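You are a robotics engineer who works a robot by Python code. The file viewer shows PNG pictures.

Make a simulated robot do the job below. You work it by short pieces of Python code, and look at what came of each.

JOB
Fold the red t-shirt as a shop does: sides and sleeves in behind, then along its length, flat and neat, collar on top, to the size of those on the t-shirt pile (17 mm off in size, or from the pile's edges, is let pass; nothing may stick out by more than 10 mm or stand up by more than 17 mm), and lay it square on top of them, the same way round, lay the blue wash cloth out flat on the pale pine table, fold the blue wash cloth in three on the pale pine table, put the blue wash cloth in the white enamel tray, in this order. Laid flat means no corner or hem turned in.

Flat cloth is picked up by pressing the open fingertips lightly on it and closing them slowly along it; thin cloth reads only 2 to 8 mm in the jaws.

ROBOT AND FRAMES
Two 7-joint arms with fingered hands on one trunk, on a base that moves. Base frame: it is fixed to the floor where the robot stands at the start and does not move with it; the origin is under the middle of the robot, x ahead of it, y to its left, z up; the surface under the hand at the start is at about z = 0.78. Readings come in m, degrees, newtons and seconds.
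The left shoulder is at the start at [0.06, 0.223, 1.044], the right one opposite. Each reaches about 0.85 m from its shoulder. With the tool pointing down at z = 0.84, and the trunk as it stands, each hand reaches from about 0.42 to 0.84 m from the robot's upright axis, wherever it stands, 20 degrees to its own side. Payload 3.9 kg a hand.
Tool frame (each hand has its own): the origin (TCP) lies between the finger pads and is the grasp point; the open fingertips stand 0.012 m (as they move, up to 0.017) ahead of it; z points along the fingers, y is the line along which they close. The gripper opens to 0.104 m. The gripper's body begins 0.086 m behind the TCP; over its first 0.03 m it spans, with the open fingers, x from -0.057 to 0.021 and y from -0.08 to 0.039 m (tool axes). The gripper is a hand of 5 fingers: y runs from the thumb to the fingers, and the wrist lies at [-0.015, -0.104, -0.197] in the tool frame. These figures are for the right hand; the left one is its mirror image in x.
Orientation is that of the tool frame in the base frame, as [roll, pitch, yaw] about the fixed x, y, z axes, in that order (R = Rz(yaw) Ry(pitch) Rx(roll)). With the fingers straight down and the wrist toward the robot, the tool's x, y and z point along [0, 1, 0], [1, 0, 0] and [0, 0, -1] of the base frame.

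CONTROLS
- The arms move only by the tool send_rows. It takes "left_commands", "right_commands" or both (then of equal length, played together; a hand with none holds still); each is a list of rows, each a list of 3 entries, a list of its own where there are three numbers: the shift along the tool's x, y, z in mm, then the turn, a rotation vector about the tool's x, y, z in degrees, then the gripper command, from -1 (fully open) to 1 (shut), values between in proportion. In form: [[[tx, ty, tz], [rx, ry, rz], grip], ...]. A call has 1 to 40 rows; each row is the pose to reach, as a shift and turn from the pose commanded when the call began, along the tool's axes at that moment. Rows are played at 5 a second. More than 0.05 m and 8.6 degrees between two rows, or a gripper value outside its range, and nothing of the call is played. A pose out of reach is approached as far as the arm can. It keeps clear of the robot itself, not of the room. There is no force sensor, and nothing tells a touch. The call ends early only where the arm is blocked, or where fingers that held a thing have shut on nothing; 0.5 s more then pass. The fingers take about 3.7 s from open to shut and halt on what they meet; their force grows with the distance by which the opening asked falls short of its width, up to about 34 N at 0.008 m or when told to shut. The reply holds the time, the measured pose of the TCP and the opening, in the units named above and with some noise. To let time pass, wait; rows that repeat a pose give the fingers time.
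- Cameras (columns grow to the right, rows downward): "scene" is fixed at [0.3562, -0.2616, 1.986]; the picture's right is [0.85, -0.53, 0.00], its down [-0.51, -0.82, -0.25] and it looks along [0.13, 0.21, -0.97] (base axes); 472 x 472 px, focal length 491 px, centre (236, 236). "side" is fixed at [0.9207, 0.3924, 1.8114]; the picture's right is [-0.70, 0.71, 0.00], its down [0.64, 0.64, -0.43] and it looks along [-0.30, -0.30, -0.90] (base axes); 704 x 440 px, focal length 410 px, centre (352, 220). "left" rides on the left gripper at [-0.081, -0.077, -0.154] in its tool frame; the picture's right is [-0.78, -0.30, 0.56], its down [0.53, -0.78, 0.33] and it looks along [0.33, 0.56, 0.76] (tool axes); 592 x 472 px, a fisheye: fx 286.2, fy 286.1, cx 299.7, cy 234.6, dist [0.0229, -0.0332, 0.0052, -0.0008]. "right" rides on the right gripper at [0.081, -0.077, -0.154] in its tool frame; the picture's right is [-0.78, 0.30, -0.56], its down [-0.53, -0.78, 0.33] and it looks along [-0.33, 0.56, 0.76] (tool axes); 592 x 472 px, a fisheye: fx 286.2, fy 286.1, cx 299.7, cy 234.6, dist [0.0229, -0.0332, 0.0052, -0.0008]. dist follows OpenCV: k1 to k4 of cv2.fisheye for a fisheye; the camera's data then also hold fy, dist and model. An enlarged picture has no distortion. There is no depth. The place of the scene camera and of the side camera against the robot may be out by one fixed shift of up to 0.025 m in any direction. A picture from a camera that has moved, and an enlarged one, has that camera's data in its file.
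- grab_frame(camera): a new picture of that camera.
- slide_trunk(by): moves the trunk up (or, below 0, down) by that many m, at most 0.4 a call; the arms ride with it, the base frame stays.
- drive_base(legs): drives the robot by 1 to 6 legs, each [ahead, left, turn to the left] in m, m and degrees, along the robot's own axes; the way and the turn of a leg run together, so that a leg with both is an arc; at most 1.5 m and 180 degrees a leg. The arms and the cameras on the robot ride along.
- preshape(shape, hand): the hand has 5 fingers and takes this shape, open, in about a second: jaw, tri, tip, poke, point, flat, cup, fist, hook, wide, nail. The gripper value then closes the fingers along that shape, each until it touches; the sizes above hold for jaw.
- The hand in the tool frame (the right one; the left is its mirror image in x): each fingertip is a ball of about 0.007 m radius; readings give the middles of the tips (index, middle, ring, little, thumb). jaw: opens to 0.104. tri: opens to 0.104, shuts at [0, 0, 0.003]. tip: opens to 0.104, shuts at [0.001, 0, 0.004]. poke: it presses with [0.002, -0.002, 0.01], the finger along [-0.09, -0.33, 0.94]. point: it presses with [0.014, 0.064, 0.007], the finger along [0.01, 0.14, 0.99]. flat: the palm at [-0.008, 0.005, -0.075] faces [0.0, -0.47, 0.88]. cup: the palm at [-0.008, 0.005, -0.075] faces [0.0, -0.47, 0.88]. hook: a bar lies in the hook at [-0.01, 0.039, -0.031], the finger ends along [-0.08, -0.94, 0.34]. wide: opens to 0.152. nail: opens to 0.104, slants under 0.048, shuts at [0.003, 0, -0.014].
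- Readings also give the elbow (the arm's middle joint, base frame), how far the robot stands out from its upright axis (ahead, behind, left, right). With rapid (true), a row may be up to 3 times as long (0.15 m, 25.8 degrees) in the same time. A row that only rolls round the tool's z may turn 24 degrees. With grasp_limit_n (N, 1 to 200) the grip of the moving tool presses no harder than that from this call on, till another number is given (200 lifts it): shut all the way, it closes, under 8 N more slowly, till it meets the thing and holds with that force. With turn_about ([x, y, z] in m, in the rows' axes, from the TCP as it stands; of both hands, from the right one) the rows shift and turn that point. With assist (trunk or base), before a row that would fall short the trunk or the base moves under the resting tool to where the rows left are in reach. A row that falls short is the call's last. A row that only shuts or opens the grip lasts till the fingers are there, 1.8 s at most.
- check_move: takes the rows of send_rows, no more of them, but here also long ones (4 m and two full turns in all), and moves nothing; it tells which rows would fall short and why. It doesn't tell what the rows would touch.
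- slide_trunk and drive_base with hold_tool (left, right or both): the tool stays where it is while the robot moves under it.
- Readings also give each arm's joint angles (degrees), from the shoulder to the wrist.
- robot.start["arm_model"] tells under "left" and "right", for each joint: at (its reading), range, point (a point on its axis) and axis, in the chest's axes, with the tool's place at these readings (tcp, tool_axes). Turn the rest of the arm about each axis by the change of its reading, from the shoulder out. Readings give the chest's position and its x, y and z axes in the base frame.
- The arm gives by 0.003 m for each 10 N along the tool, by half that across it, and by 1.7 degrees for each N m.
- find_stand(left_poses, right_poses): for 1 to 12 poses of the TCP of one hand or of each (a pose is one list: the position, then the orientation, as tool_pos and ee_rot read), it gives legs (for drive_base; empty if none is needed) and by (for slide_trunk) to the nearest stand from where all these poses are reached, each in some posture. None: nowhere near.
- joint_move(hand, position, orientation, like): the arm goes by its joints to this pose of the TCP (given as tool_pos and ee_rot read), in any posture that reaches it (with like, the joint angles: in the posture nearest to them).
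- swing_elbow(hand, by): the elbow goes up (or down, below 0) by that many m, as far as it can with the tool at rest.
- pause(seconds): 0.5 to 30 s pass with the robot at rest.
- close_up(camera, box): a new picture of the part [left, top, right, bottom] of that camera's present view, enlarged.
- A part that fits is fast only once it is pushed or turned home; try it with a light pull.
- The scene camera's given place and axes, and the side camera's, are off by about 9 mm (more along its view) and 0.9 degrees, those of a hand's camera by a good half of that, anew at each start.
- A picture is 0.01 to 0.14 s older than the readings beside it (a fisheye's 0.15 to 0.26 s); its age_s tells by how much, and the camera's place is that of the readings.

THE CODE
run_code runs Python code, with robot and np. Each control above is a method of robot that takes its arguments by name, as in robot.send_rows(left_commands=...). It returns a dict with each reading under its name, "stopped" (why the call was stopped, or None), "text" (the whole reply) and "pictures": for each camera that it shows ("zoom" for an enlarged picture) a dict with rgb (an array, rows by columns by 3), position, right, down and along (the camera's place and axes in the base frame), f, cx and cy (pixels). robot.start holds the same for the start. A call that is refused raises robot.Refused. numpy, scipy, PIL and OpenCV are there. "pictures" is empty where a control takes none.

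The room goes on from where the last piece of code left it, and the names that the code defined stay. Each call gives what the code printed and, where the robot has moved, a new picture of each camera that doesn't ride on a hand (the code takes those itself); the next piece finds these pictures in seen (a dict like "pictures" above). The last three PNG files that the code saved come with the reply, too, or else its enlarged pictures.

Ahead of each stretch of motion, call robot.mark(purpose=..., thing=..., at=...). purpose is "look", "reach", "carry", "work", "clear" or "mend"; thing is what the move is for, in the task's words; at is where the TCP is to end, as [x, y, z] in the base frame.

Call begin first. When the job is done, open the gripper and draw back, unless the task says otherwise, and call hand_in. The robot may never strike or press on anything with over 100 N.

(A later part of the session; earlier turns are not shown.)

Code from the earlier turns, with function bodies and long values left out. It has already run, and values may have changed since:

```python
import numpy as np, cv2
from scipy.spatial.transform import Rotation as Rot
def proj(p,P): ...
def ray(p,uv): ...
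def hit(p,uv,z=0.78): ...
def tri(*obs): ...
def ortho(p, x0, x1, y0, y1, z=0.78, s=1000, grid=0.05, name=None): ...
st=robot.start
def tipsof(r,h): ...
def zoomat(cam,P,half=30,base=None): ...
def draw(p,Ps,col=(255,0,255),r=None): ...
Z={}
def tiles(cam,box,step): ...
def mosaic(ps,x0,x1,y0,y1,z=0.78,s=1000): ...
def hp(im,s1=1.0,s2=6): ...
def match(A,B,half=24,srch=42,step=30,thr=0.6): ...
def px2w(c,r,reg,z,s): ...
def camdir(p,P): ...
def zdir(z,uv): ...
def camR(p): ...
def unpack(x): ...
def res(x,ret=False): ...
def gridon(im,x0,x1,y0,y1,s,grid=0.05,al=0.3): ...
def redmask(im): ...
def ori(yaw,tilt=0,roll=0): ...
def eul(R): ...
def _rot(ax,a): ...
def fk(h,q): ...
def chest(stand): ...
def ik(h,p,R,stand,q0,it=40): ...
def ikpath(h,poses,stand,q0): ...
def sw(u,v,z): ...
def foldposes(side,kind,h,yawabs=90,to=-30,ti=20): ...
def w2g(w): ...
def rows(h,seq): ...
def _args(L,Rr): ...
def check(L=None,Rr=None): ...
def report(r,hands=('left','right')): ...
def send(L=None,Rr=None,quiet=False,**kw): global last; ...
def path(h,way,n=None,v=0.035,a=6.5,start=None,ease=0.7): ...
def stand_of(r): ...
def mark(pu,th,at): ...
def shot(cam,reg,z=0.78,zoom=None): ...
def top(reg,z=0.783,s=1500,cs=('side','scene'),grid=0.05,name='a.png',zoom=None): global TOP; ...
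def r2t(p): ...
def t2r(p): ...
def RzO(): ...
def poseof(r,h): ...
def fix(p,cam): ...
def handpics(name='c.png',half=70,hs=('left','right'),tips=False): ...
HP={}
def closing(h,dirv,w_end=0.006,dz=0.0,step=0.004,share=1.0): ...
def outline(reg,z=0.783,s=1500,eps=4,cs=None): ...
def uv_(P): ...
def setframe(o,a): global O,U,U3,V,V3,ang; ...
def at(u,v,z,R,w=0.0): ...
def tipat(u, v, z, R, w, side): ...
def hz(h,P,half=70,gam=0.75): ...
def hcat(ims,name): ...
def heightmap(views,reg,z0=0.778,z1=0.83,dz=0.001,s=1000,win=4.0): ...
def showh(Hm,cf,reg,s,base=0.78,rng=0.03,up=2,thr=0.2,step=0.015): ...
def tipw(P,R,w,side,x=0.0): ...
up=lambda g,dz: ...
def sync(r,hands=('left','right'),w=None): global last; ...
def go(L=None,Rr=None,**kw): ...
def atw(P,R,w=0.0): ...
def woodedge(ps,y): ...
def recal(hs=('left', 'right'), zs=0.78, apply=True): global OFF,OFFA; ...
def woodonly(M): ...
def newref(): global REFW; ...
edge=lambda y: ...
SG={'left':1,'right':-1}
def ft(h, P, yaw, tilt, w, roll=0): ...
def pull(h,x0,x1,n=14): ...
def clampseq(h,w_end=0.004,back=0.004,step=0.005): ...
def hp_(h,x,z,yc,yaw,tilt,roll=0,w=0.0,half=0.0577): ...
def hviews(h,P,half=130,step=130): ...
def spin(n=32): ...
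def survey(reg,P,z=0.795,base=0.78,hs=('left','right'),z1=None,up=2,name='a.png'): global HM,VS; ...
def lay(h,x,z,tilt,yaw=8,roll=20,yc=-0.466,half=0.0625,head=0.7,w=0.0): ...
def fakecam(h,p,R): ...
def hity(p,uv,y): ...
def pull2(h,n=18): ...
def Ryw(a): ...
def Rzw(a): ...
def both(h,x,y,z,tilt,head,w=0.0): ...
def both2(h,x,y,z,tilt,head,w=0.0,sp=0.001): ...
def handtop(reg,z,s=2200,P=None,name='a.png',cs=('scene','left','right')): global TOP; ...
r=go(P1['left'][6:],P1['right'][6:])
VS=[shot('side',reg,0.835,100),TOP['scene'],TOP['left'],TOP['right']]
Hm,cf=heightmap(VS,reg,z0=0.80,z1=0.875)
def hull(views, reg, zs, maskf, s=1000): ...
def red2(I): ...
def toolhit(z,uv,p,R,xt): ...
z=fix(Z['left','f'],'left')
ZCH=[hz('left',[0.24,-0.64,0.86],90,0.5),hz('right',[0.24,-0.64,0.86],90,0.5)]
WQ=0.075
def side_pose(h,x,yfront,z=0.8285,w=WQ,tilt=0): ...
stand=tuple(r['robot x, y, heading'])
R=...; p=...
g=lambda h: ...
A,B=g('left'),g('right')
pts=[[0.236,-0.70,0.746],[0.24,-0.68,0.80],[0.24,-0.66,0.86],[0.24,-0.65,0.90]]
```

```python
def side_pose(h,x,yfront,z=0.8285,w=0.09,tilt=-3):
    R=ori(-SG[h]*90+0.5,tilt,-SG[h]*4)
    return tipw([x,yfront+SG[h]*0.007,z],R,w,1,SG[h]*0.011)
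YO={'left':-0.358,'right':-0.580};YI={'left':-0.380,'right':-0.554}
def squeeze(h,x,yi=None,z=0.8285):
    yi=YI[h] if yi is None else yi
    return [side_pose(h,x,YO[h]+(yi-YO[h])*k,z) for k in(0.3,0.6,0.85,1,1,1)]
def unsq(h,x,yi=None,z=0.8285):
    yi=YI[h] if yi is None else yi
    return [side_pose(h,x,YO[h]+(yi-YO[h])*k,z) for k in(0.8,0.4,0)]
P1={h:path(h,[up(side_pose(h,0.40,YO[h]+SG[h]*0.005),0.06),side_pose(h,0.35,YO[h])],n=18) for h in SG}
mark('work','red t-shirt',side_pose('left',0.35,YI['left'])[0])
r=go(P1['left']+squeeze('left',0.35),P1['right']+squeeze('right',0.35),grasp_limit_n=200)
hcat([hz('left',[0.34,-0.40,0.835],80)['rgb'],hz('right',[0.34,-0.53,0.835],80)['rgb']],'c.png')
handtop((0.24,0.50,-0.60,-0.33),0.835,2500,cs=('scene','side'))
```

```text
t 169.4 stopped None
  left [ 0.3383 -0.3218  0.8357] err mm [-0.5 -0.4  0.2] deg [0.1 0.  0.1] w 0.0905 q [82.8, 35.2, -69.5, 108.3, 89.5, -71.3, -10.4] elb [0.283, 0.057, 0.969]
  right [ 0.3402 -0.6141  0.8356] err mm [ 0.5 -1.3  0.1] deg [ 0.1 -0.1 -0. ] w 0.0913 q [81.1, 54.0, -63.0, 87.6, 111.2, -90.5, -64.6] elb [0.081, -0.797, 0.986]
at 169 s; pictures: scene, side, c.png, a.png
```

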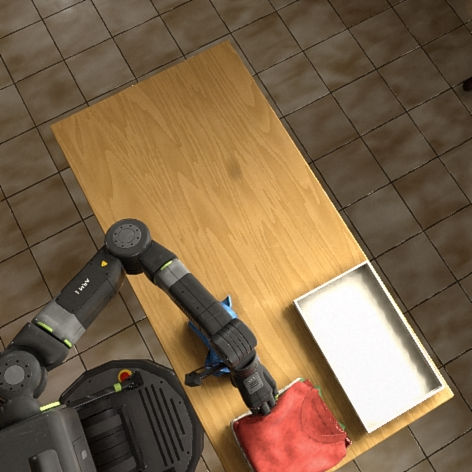

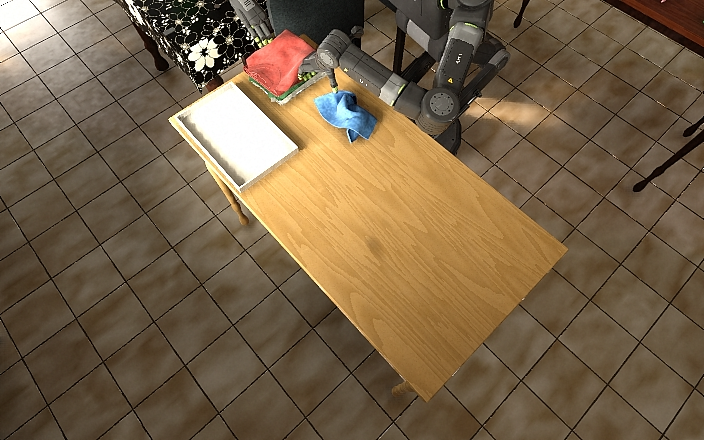

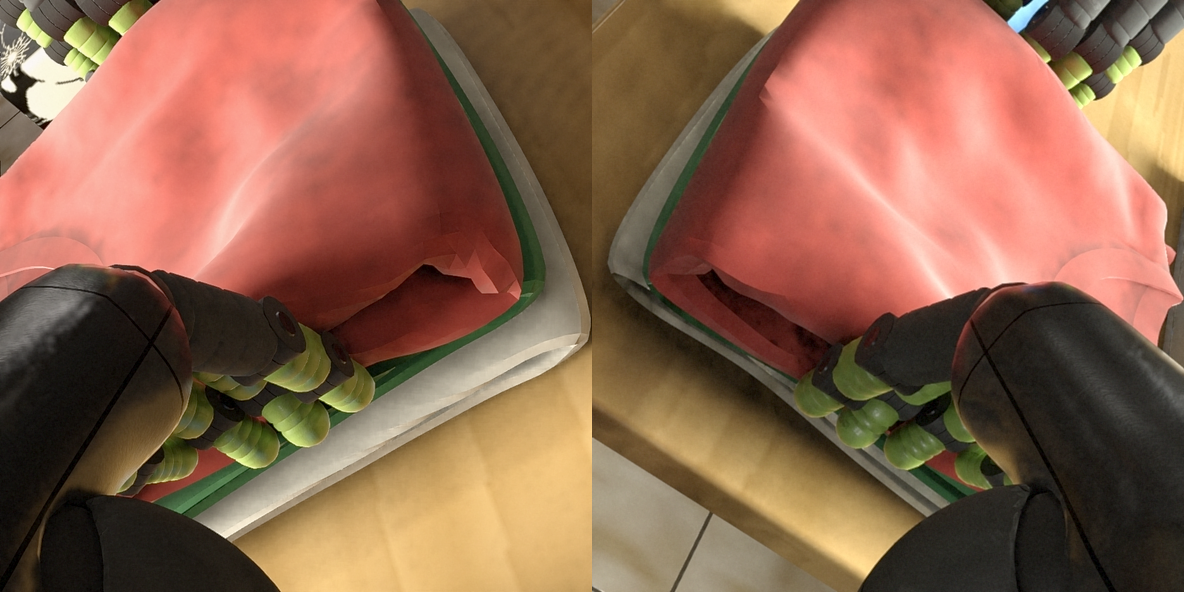

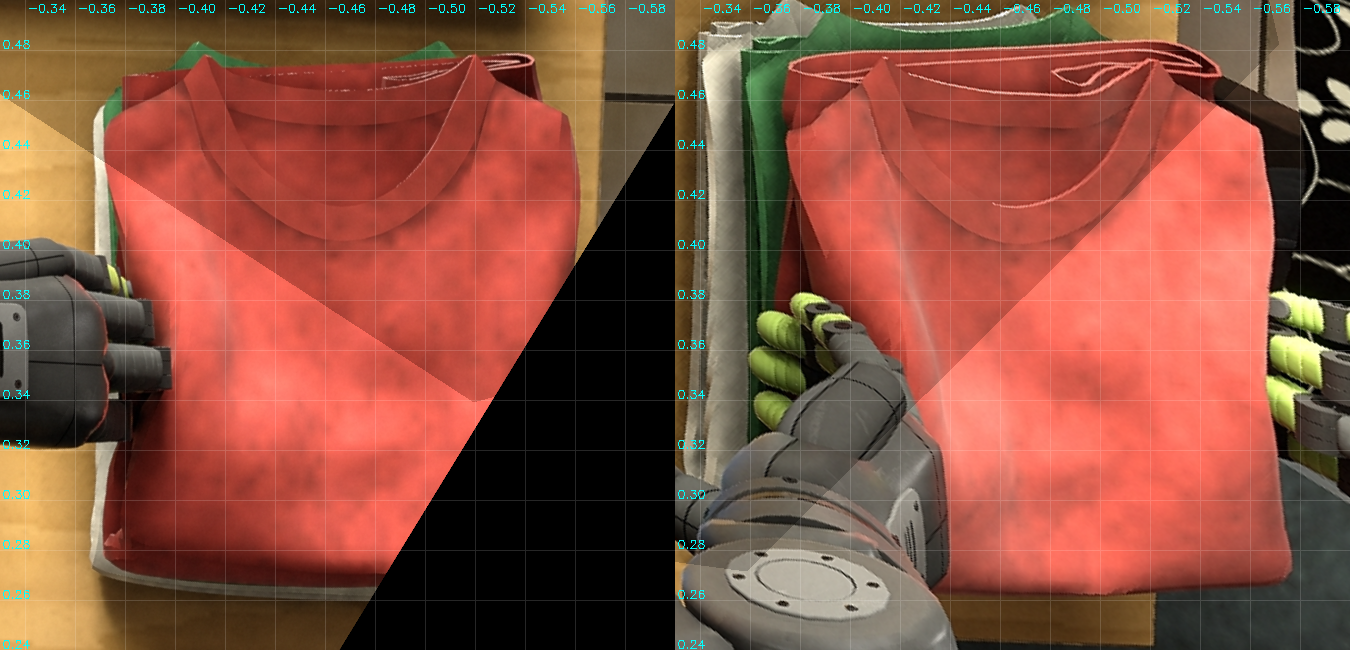

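```python
P1={h:unsq(h,0.35) for h in SG}
for h in SG:P1[h]+=path(h,[side_pose(h,0.292,YO[h],0.831)],n=5,start=P1[h][-1])
r=go(P1['left'],P1['right'])
hcat([hz('left',[0.34,-0.40,0.835],80)['rgb'],hz('right',[0.34,-0.53,0.835],80)['rgb']],'c.png')
def pilesurvey(hs=('left','right'),show=1):
    global VS,Hm,cf
    reg=(0.235,0.51,-0.58,-0.35)
    VS=[shot('side',reg,0.835,100),shot('scene',reg,0.835,100)]+[hviews(h,[0.37,-0.465,0.84],150,150) for h in hs]
    Hm,cf=heightmap(VS,reg,z0=0.80,z1=0.875)
    hcat([showh(Hm,cf,reg,1000,base=0.816,rng=0.05,up=3,step=0.0125),gridon(mosaic(VS[show],*reg,z=0.835,s=3000),*reg,3000,0.02,0.15)],'a.png')
pilesurvey()
```

```text
t 171.6 stopped None
  left [ 0.2808 -0.2994  0.8381] err mm [-0.1  0.   0.1] deg [0.1 0.  0.1] w 0.0905 q [80.9, 41.0, -68.6, 122.1, 87.3, -71.0, -2.0] elb [0.267, 0.087, 0.966]
  right [ 0.2818 -0.6397  0.8384] err mm [ 0.1 -0.9  0.4] deg [ 0.1 -0.1 -0. ] w 0.0913 q [78.1, 65.4, -62.0, 98.5, 115.0, -88.8, -65.2] elb [0.023, -0.824, 0.996]
at 172 s; pictures: scene, side, c.png, a.png
```

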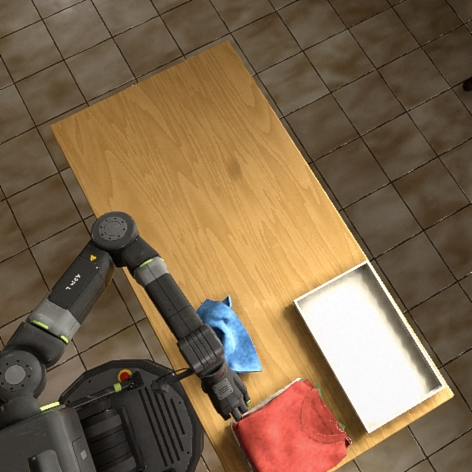

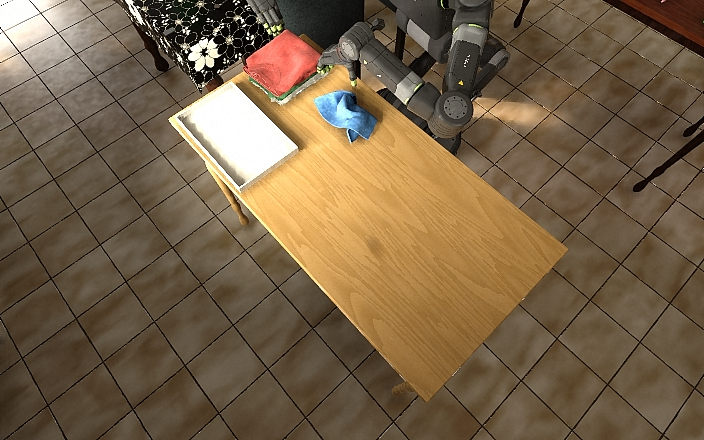

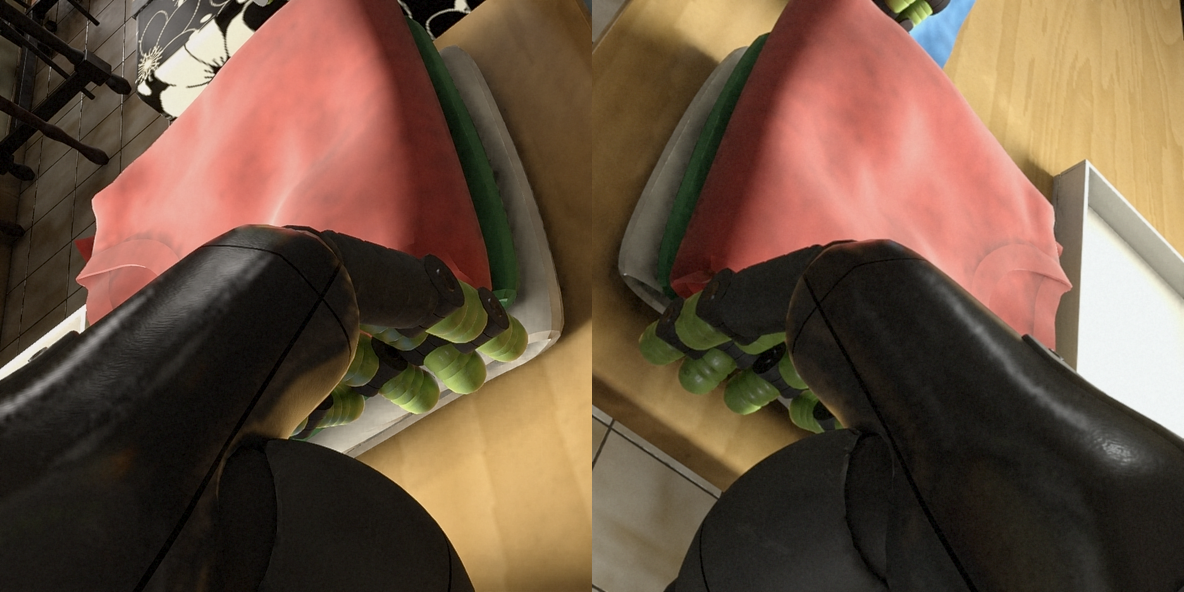

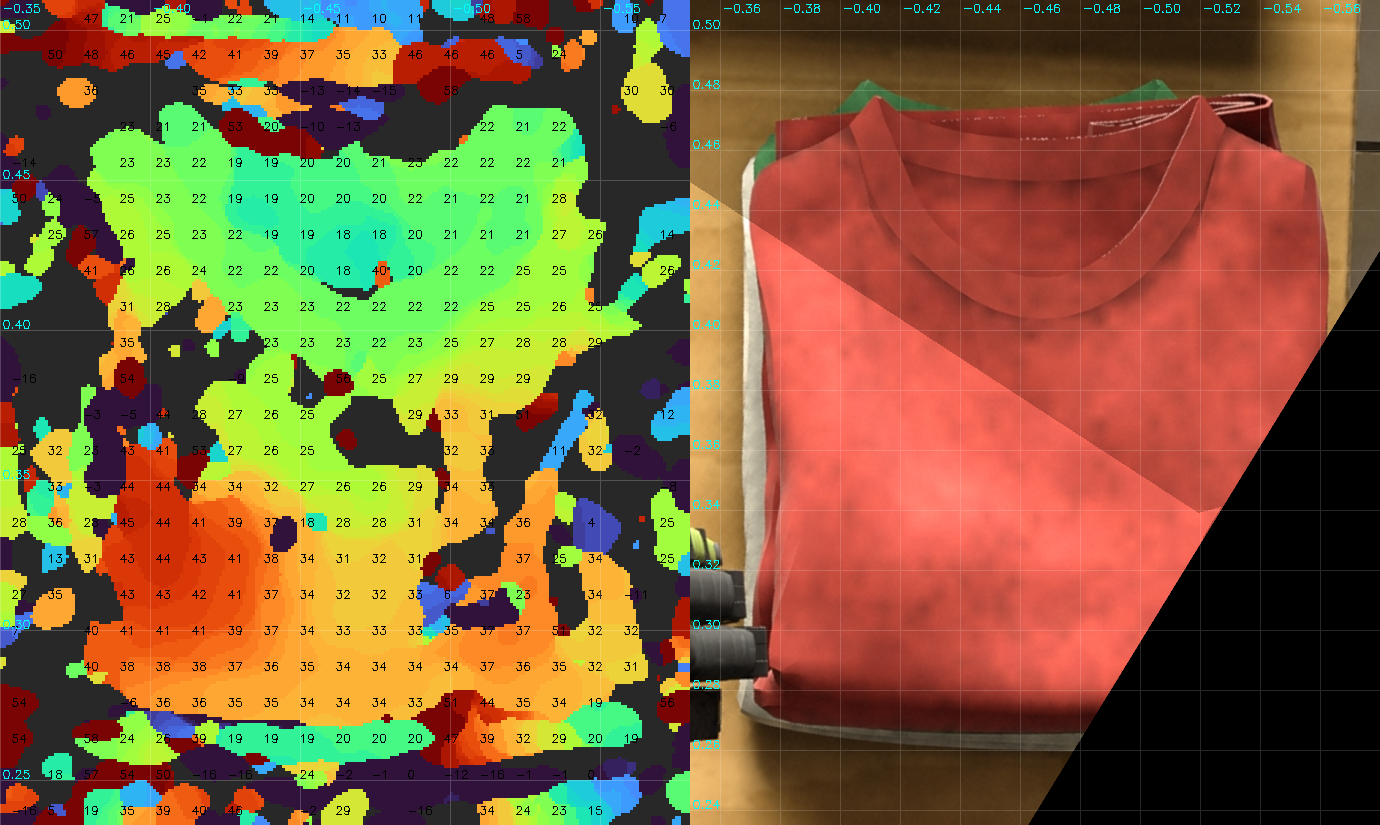

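```python
P1={}
for h in SG:
    yi={'left':-0.380,'right':-0.553}[h]
    a=squeeze(h,0.292,yi,0.830)+unsq(h,0.292,yi,0.830)
    a+=path(h,[side_pose(h,0.412,YO[h],0.829)],n=7,start=a[-1])
    yi={'left':-0.378,'right':-0.553}[h]
    a+=squeeze(h,0.412,yi,0.829)+unsq(h,0.412,yi,0.829)
    a+=path(h,[up(side_pose(h,0.42,YO[h]+SG[h]*0.005),0.05),(np.array([0.44,-0.466+SG[h]*0.105,0.935]),ori(-SG[h]*30,-12,-SG[h]*4),0.07)],n=14,start=a[-1])
    P1[h]=a
r=go(P1['left'],P1['right'])
pilesurvey(show=3)
def extents(views):
    reg=(0.235,0.51,-0.58,-0.35);zs=[0.826,0.834,0.842,0.85]
    for z,m in zip(zs,hull(views,reg,zs,red2)):
        def row(x):
            c=np.nonzero(m[int((reg[1]-x)*1000)])[0];return (round(float(reg[3]-c.min()/1000),3),round(float(reg[3]-(c.max()+1)/1000),3)) if len(c) else None
        def col(y):
            c=np.nonzero(m[:,int((reg[3]-y)*1000)])[0];return (round(float(reg[1]-(c.max()+1)/1000),3),round(float(reg[1]-c.min()/1000),3)) if len(c) else None
        print(z,[row(x) for x in(0.44,0.41,0.38,0.35,0.32,0.30,0.28)],[col(y) for y in(-0.41,-0.46,-0.52)])
extents(VS[1:])
hcat([hz('left',[0.36,-0.44,0.835],110)['rgb'],hz('right',[0.36,-0.49,0.835],110)['rgb']],'c.png')
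```

```text
t 179.9 stopped None
  left [ 0.4405 -0.3615  0.9355] err mm [ 0.5 -0.5  0.5] deg [ 0.4 -0.   0. ] w 0.0702 q [102.9, 20.4, -75.1, 88.3, 76.2, -86.4, 47.2] elb [0.315, -0.027, 1.067]
  right [ 0.4408 -0.5724  0.9355] err mm [ 0.8 -1.4  0.5] deg [ 0.2 -0.2  0.1] w 0.069 q [99.6, 42.5, -70.1, 83.0, 89.9, -84.0, 3.2] elb [0.143, -0.759, 1.051]
0.826 [(-0.373, -0.558), (-0.406, -0.558), (-0.375, -0.562), (-0.376, -0.562), (-0.375, -0.56), (-0.376, -0.559), (-0.376, -0.558)] [(0.266, 0.473), (0.265, 0.475), (0.263, 0.479)]
0.834 [(-0.375, -0.558), (-0.405, -0.557), (-0.374, -0.561), (-0.375, -0.561), (-0.374, -0.56), (-0.375, -0.558), (-0.376, -0.558)] [(0.267, 0.473), (0.265, 0.472), (0.266, 0.478)]
0.842 [(-0.374, -0.556), (-0.403, -0.556), (-0.375, -0.557), (-0.375, -0.56), (-0.375, -0.557), (-0.376, -0.556), (-0.376, -0.558)] [(0.268, 0.474), (0.267, 0.469), (0.269, 0.473)]
0.85 [(-0.381, -0.551), (-0.401, -0.551), (-0.378, -0.553), (-0.379, -0.552), (-0.379, -0.552), (-0.38, -0.551), (-0.381, -0.556)] [(0.271, 0.467), (0.27, 0.466), (0.272, 0.47)]
at 180 s; pictures: scene, side, a.png, c.png
```

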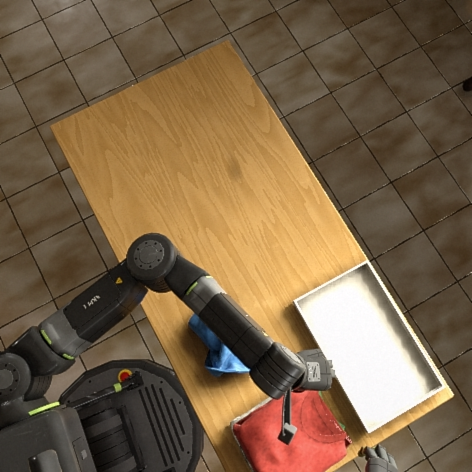

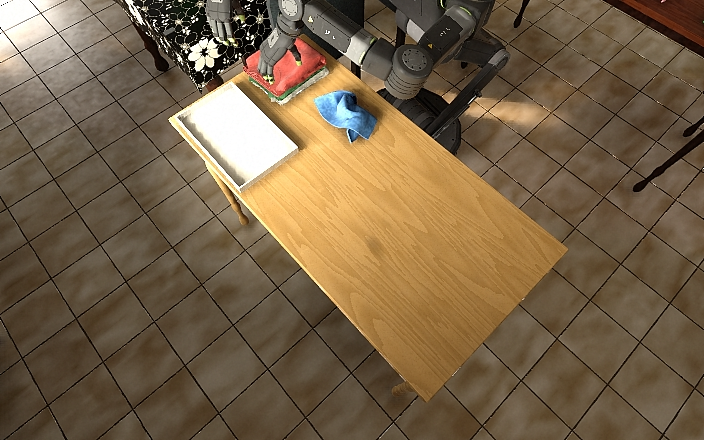

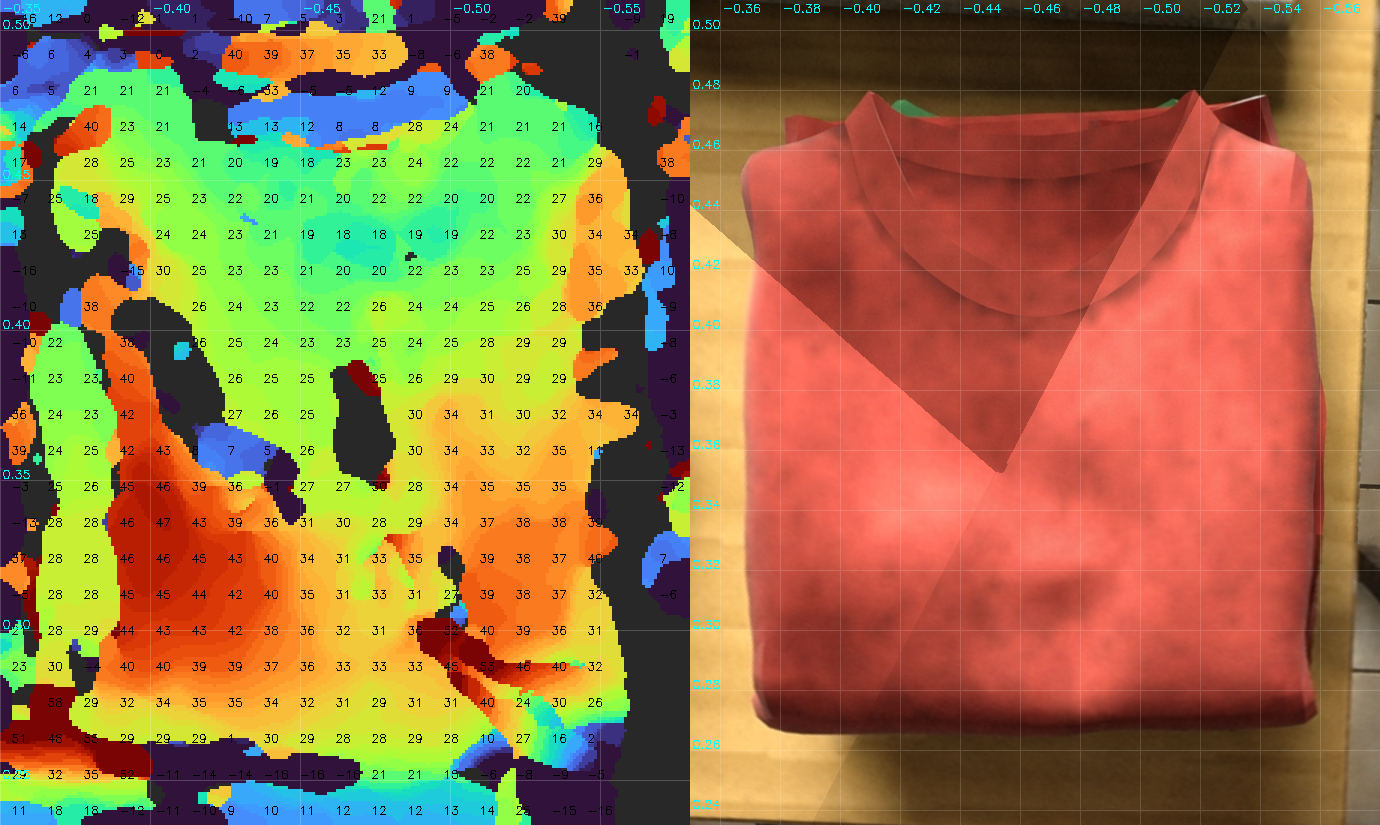

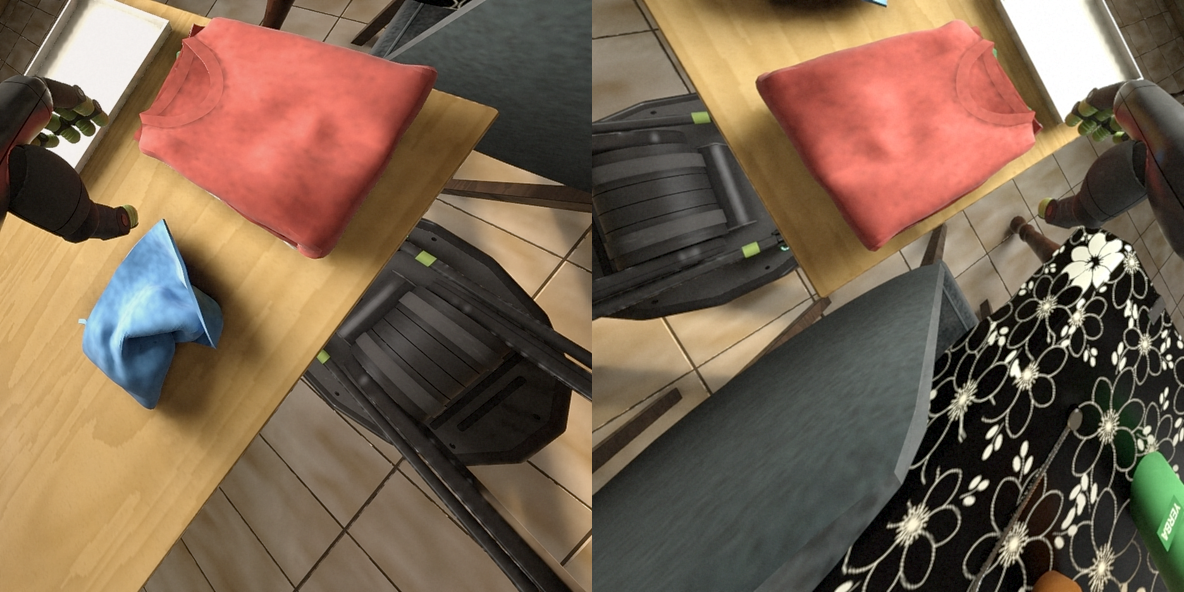

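```python
def patpose(h,x,y,z=0.8425,w=0.016): return (np.array([x,y,z]),ori(-SG[h]*90+0.5,0,-SG[h]*5),w)
def pat(g): return [up(g,d) for d in(0.018,0.008,0.002,0,0,0.006,0.022)]
a1=patpose('left',0.297,-0.411);a2=patpose('left',0.358,-0.407,0.8415);b1=patpose('right',0.298,-0.526,0.8425)
L=path('left',[up(a1,0.04)],n=13)+pat(a1)
L+=path('left',[up(a2,0.035)],n=4,start=L[-1])+pat(a2)
L+=path('left',[(np.array([0.41,-0.38,0.90]),ori(-70,-4,-4),0.022),(np.array([0.44,-0.345,0.935]),ori(-32,-10,-4),0.03)],n=12,start=L[-1])
Rr=path('right',[(np.array([0.36,-0.575,0.91]),ori(75,-2,4),0.02),up(b1,0.04)],n=24)+pat(b1)
Rr+=path('right',[(np.array([0.36,-0.545,0.90]),ori(70,-4,4),0.022),(np.array([0.44,-0.56,0.935]),ori(32,-10,4),0.03)],n=12,start=Rr[-1])
print(len(L),len(Rr))
mark('work','red t-shirt',a1[0])
r=go(L[:31],Rr[:31]);r=go(L[31:],Rr[31:])
pilesurvey(show=3);extents(VS[2:])
hcat([hz('left',[0.36,-0.44,0.835],110)['rgb'],hz('right',[0.36,-0.49,0.835],110)['rgb']],'c.png')
```

```text
43 43
t 186.7 stopped None
  left [ 0.3579 -0.4078  0.8634] err mm [-0.1 -0.8 -0.1] deg [ 0.  -0.1  0.3] w 0.0152 q [87.2, 21.5, -70.2, 95.0, 89.8, -69.9, -9.5] elb [0.309, -0.019, 0.9821]
  right [ 0.2977 -0.5273  0.8648] err mm [-0.3 -1.3  0.3] deg [-0.   0.2 -0.1] w 0.0164 q [81.5, 53.3, -62.1, 103.7, 113.5, -84.5, -48.0] elb [0.085, -0.795, 0.987]
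t 189.5 stopped None
  left [ 0.4403 -0.346   0.9356] err mm [ 0.3 -1.   0.6] deg [-0.  -0.1 -0.2] w 0.0285 q [102.3, 24.3, -74.6, 92.4, 76.1, -84.3, 45.4] elb [0.312, -0.005, 1.063]
  right [ 0.44   -0.561   0.9351] err mm [ 0.  -1.   0.1] deg [ 0.2  0.2 -0. ] w 0.0285 q [99.2, 42.6, -69.9, 84.6, 90.5, -82.2, 2.7] elb [0.142, -0.759, 1.049]
0.826 [(-0.373, -0.56), (-0.374, -0.56), (-0.373, -0.564), (-0.371, -0.565), (-0.369, -0.563), (-0.372, -0.561), (-0.374, -0.562)] [(0.263, 0.481), (0.262, 0.475), (0.262, 0.482)]
0.834 [(-0.373, -0.559), (-0.374, -0.559), (-0.373, -0.563), (-0.372, -0.563), (-0.37, -0.562), (-0.372, -0.56), (-0.373, -0.561)] [(0.266, 0.479), (0.265, 0.472), (0.264, 0.48)]
0.842 [(-0.375, -0.557), (-0.375, -0.557), (-0.374, -0.558), (-0.373, -0.558), (-0.372, -0.56), (-0.373, -0.559), (-0.376, -0.559)] [(0.268, 0.473), (0.267, 0.469), (0.267, 0.472)]
0.85 [(-0.379, -0.551), (-0.38, -0.552), (-0.377, -0.553), (-0.378, -0.553), (-0.377, -0.555), (-0.378, -0.555), (-0.38, -0.555)] [(0.271, 0.464), (0.27, 0.465), (0.27, 0.469)]
at 190 s; pictures: scene, side, a.png, c.png
```

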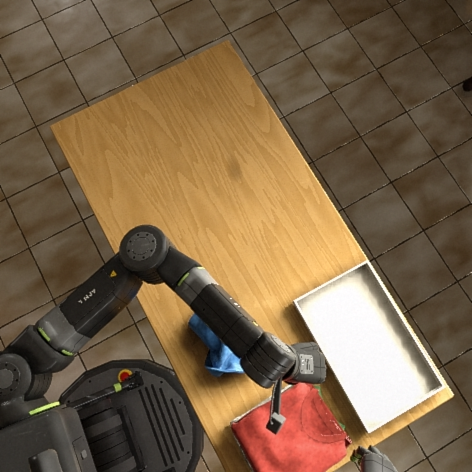

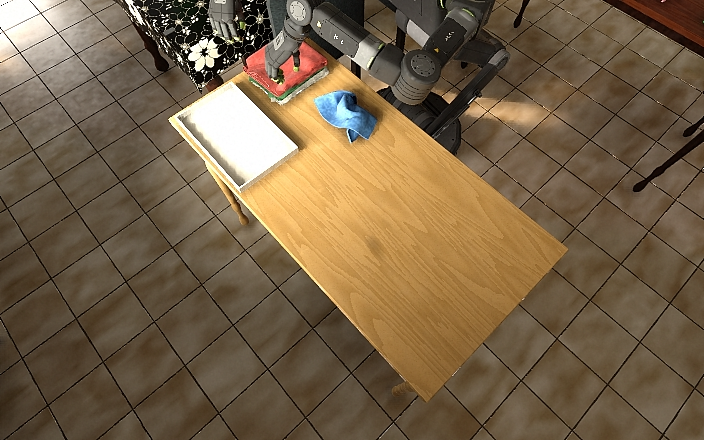

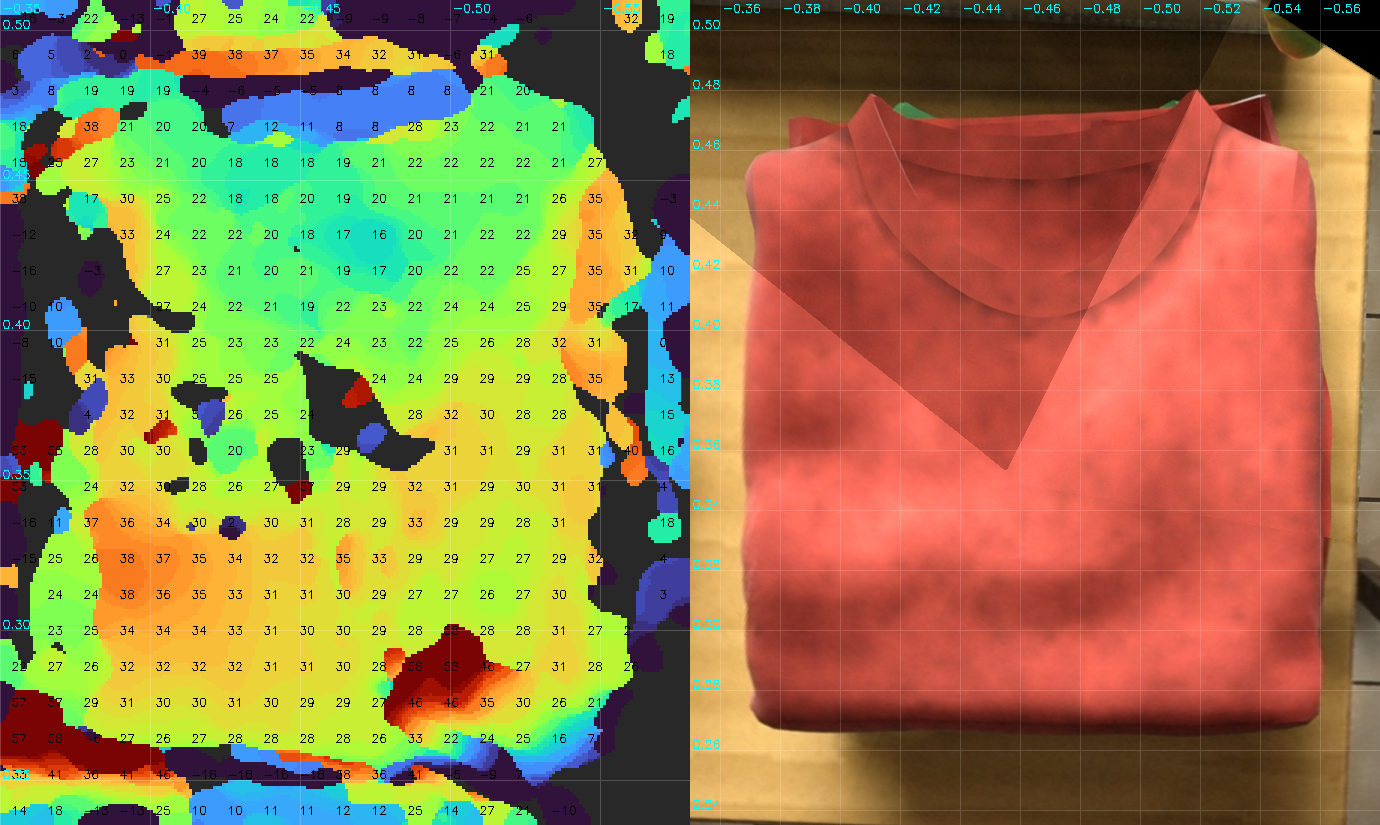

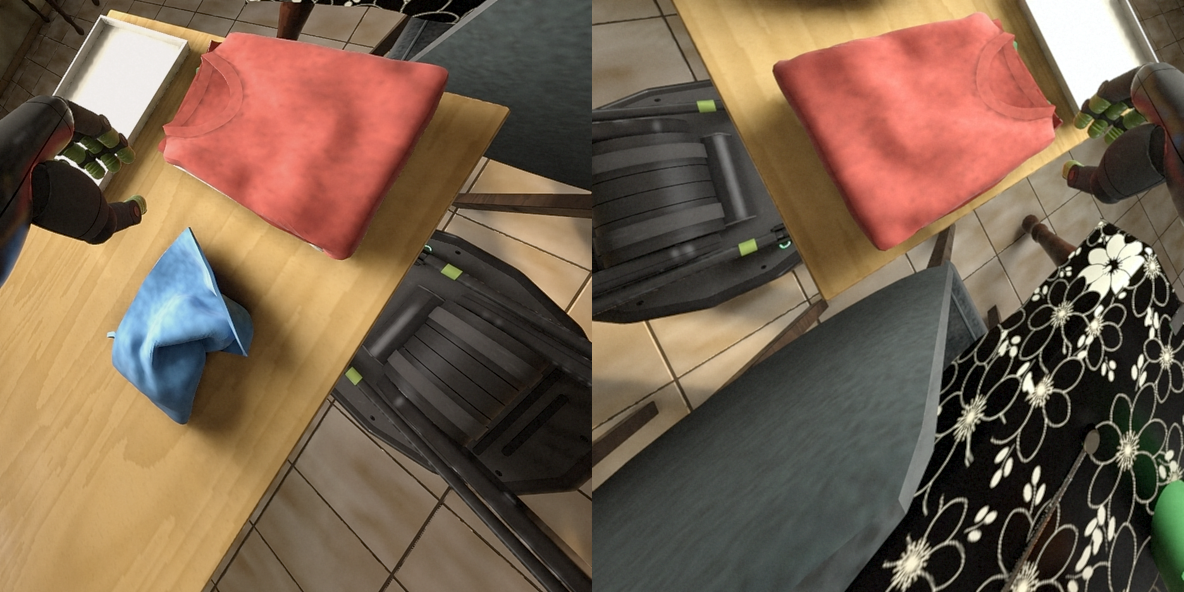

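```python
def posts(h,xc,yfront,z,w,lean=25):
    ti=np.array([-SG[h]*0.006,w/2+0.007,0.0037]);tt=np.array([0,-w/2-0.007,0.0027]);d=(ti-tt)/np.linalg.norm(ti-tt)
    A=Rot.align_vectors([[0,1,0]],[d])[0].as_matrix()
    R=ori(0.5,0,-SG[h]*lean)@A
    return (np.array([xc,yfront+SG[h]*0.007,z])-R@(ti+tt)/2,R,w)
YO={'left':-0.360,'right':-0.574};YI={'left':-0.386,'right':-0.548};XC_={'left':0.335,'right':0.348};ZT={'left':0.8295,'right':0.8295}
def tuck(h,xc,w,yi,z,ks): return [posts(h,xc,YO[h]+(yi-YO[h])*k,z,w) for k in ks]
KI=(0.3,0.6,0.85,1,1,1);KO=(0.8,0.4,0)
P1={h:path(h,[up(posts(h,XC_[h]+0.015,YO[h]+SG[h]*0.004,ZT[h],0.03),0.045),posts(h,XC_[h],YO[h],ZT[h],0.03)],n=12)+tuck(h,XC_[h],0.03,YI[h],ZT[h],KI) for h in SG}
mark('work','red t-shirt',P1['left'][-1][0])
r=go(P1['left'],P1['right'])
for h in SG: print(tipsof(r,h).round(4))
hcat([hz('left',[0.33,-0.385,0.825],80)['rgb'],hz('right',[0.33,-0.55,0.825],80)['rgb']],'c.png')
handtop((0.24,0.50,-0.60,-0.33),0.815,2200,cs=('left','right'))
```

```text
t 193.6 stopped None
  left [ 0.3345 -0.3749  0.8322] err mm [0.1 0.  1.1] deg [0.  0.1 0.2] w 0.0281 q [85.9, 24.5, -83.8, 126.6, 38.0, -94.1, 121.9] elb [0.304, -0.003, 0.972]
  right [ 0.3475 -0.5602  0.8318] err mm [-0.  -1.2  0.7] deg [ 0.1  0.1 -0. ] w 0.0289 q [78.3, 70.1, -71.9, 122.3, 66.7, -52.8, 63.4] elb [-0.001, -0.832, 1.003]
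[[ 0.3575 -0.3792  0.8302]
 [ 0.3552 -0.3639  0.8228]
 [ 0.3521 -0.347   0.8198]
 [ 0.3528 -0.3278  0.8243]
 [ 0.3126 -0.38    0.83  ]]
[[ 0.3704 -0.5565  0.8299]
 [ 0.3659 -0.571   0.8223]
 [ 0.3659 -0.5878  0.8188]
 [ 0.3655 -0.6058  0.8238]
 [ 0.3255 -0.5568  0.8301]]
at 194 s; pictures: scene, side, c.png, a.png
```

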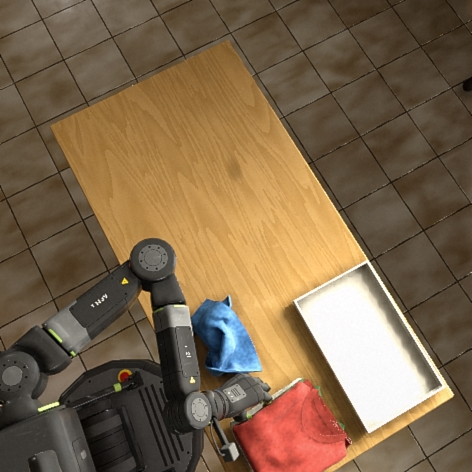

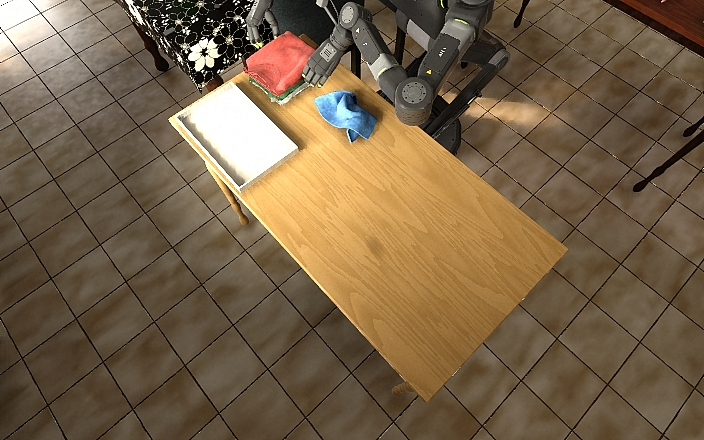

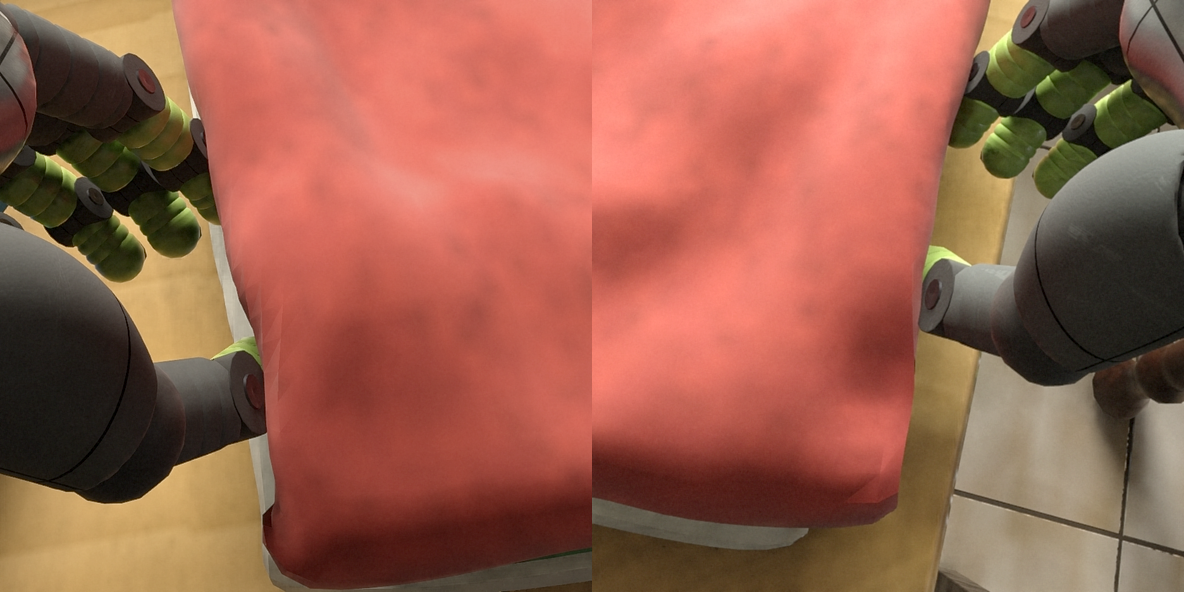

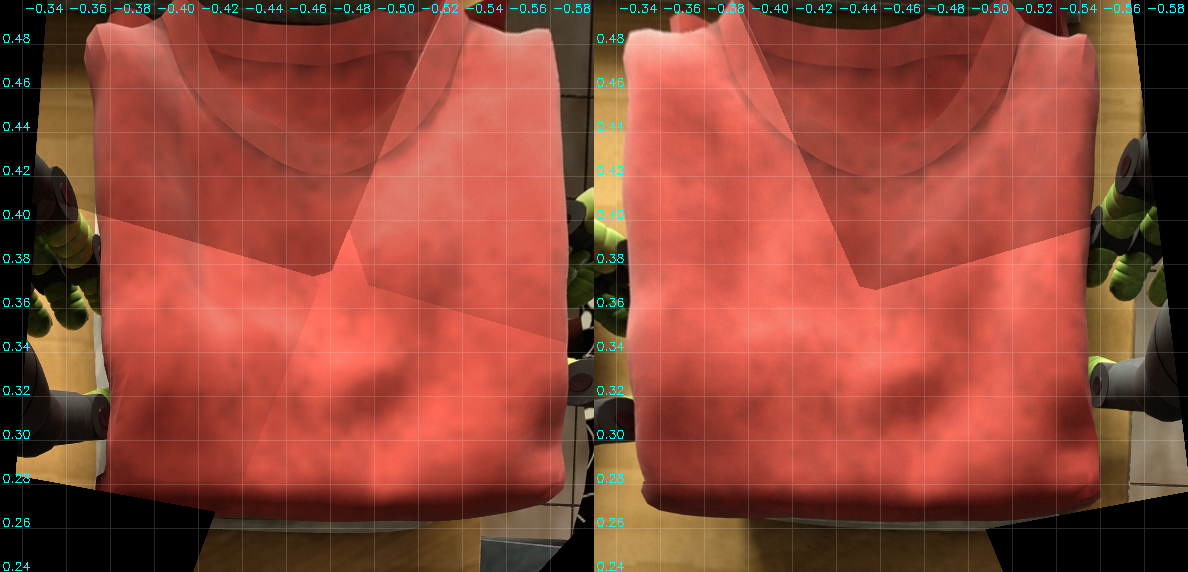

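```python
P1={h:tuck(h,XC_[h],0.03,YI[h],ZT[h],(0.8,0.4,0.0,-0.25)) for h in SG}
r=go(P1['left'],P1['right'])
def edges():
    ims=[]
    for h,rg in(('left',(0.25,0.49,-0.41,-0.35)),('right',(0.25,0.49,-0.58,-0.52))):
        b=robot.grab_frame(camera=h)['pictures'][h];yy=(rg[2]+rg[3])/2
        v=[fix(zoomat(h,t2r([xx,yy,0.835]),half=70,base=b),h) for xx in(0.29,0.36,0.44)];print(h,'cam',v[0]['position'].round(3))
        for z in(0.83,0.843):
            I=mosaic(v,*rg,z=z,s=4000);m=red2(I)
            e=[]
            for xx in(0.45,0.43,0.41,0.39,0.37,0.35,0.33,0.31,0.295,0.28):
                c=np.nonzero(m[int((rg[1]-xx)*4000)])[0];e.append(None if len(c)==0 else round(float(rg[3]-(c.min() if h=='left' else c.max()+1)/4000)*1000,1))
            print(' ',z,e)
        ims.append(gridon(I,*rg,4000,0.01,0.15))
    hcat(ims,'a.png')
edges()
```

```text
t 195.3 stopped None
  left [ 0.3341 -0.3429  0.8316] err mm [-0.4 -0.5  0.5] deg [ 0.  -0.   0.2] w 0.0289 q [85.9, 30.8, -83.8, 131.1, 38.3, -92.4, 121.2] elb [0.294, 0.032, 0.975]
  right [ 0.3481 -0.5937  0.8312] err mm [ 0.5 -2.2  0.1] deg [ 0.2 -0.  -0.1] w 0.0289 q [77.6, 73.8, -71.2, 119.2, 72.4, -49.9, 55.6] elb [-0.021, -0.837, 1.009]
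left cam [ 0.269 -0.366  1.006]
  0.83 [-372.5, -375.8, -375.5, -375.2, -375.8, -375.5, -376.2, -378.8, -377.8, -376.5]
  0.843 [-372.0, -373.7, -374.5, -374.8, -375.0, -374.8, -375.5, -378.0, -377.2, -376.2]
right cam [ 0.275 -0.574  1.016]
  0.83 [-557.8, -557.8, -558.8, -560.0, -559.5, -561.2, -558.5, -560.5, -560.2, -559.5]
  0.843 [-556.8, -559.0, -559.0, -560.5, -560.8, -561.5, -560.8, -561.0, -561.5, -560.5]
at 195 s; pictures: scene, side, a.png
```

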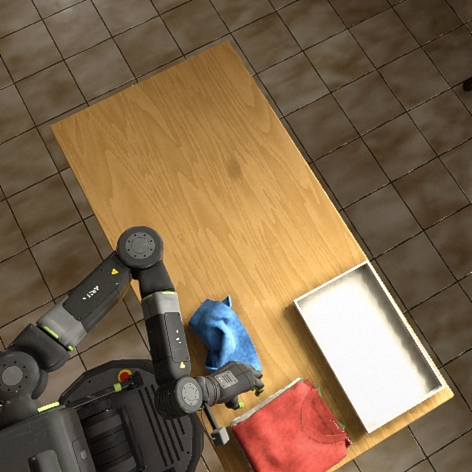

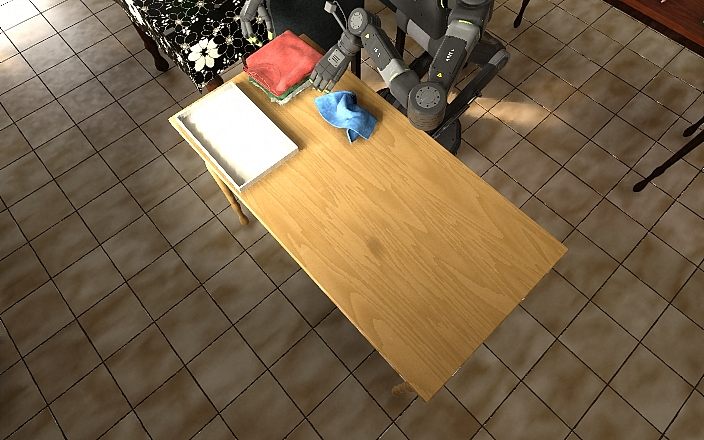

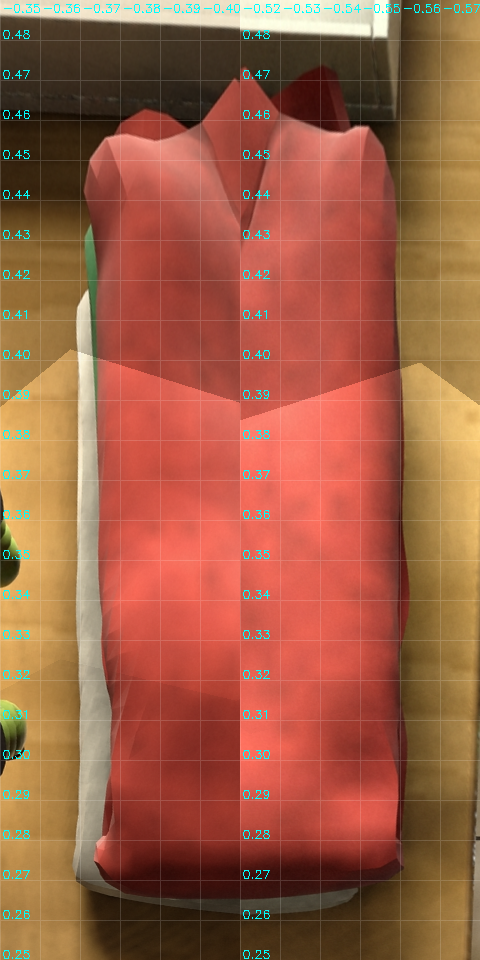

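```python
def pp_(yf,z=0.8335): return posts('right',0.345,yf,z,0.085,14)
Rr=path('right',[pp_(-0.574)],n=10)+[pp_(y) for y in(-0.566,-0.559,-0.554,-0.550,-0.550,-0.550,-0.555,-0.565,-0.578)]
Rr+=path('right',[posts('right',0.36,-0.581,0.85,0.085,25)],n=4,start=Rr[-1])
L=path('left',[posts('left',0.345,-0.352,0.86,0.03)],n=6)
mark('work','red t-shirt',pp_(-0.55)[0])
r=go(L,Rr)
edges()
hcat([hz('side',[0.37,-0.46,0.83],45)['rgb'],hz('scene',[0.37,-0.46,0.83],70)['rgb']],'b.png')
```

```text
t 200.2 stopped None
  left [ 0.3446 -0.3417  0.8619] err mm [ 0.1 -0.8  0.3] deg [ 0.  -0.   0.2] w 0.0289 q [88.8, 31.0, -79.8, 130.0, 43.7, -93.3, 118.6] elb [0.297, 0.033, 0.991]
  right [ 0.3606 -0.594   0.8518] err mm [ 0.8 -1.9  0.2] deg [ 0.1 -0.   0.1] w 0.0866 q [78.5, 72.0, -68.1, 115.7, 78.9, -51.5, 46.8] elb [-0.011, -0.835, 1.008]
left cam [ 0.28  -0.365  1.036]
  0.83 [-372.7, -376.2, -376.0, -375.8, -376.2, -376.0, -376.8, -379.2, -378.2, -377.5]
  0.843 [-372.5, -374.5, -375.0, -375.2, -375.5, -375.2, -376.0, -378.5, -377.5, -376.5]
right cam [ 0.283 -0.58   1.035]
  0.83 [-556.8, -556.8, -557.2, -559.0, -560.5, -561.8, -559.2, -559.8, -557.2, -558.5]
  0.843 [-556.8, -558.2, -558.5, -559.0, -561.5, -562.5, -561.2, -561.0, -558.8, -559.8]
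at 200 s; pictures: scene, side, a.png, b.png
```

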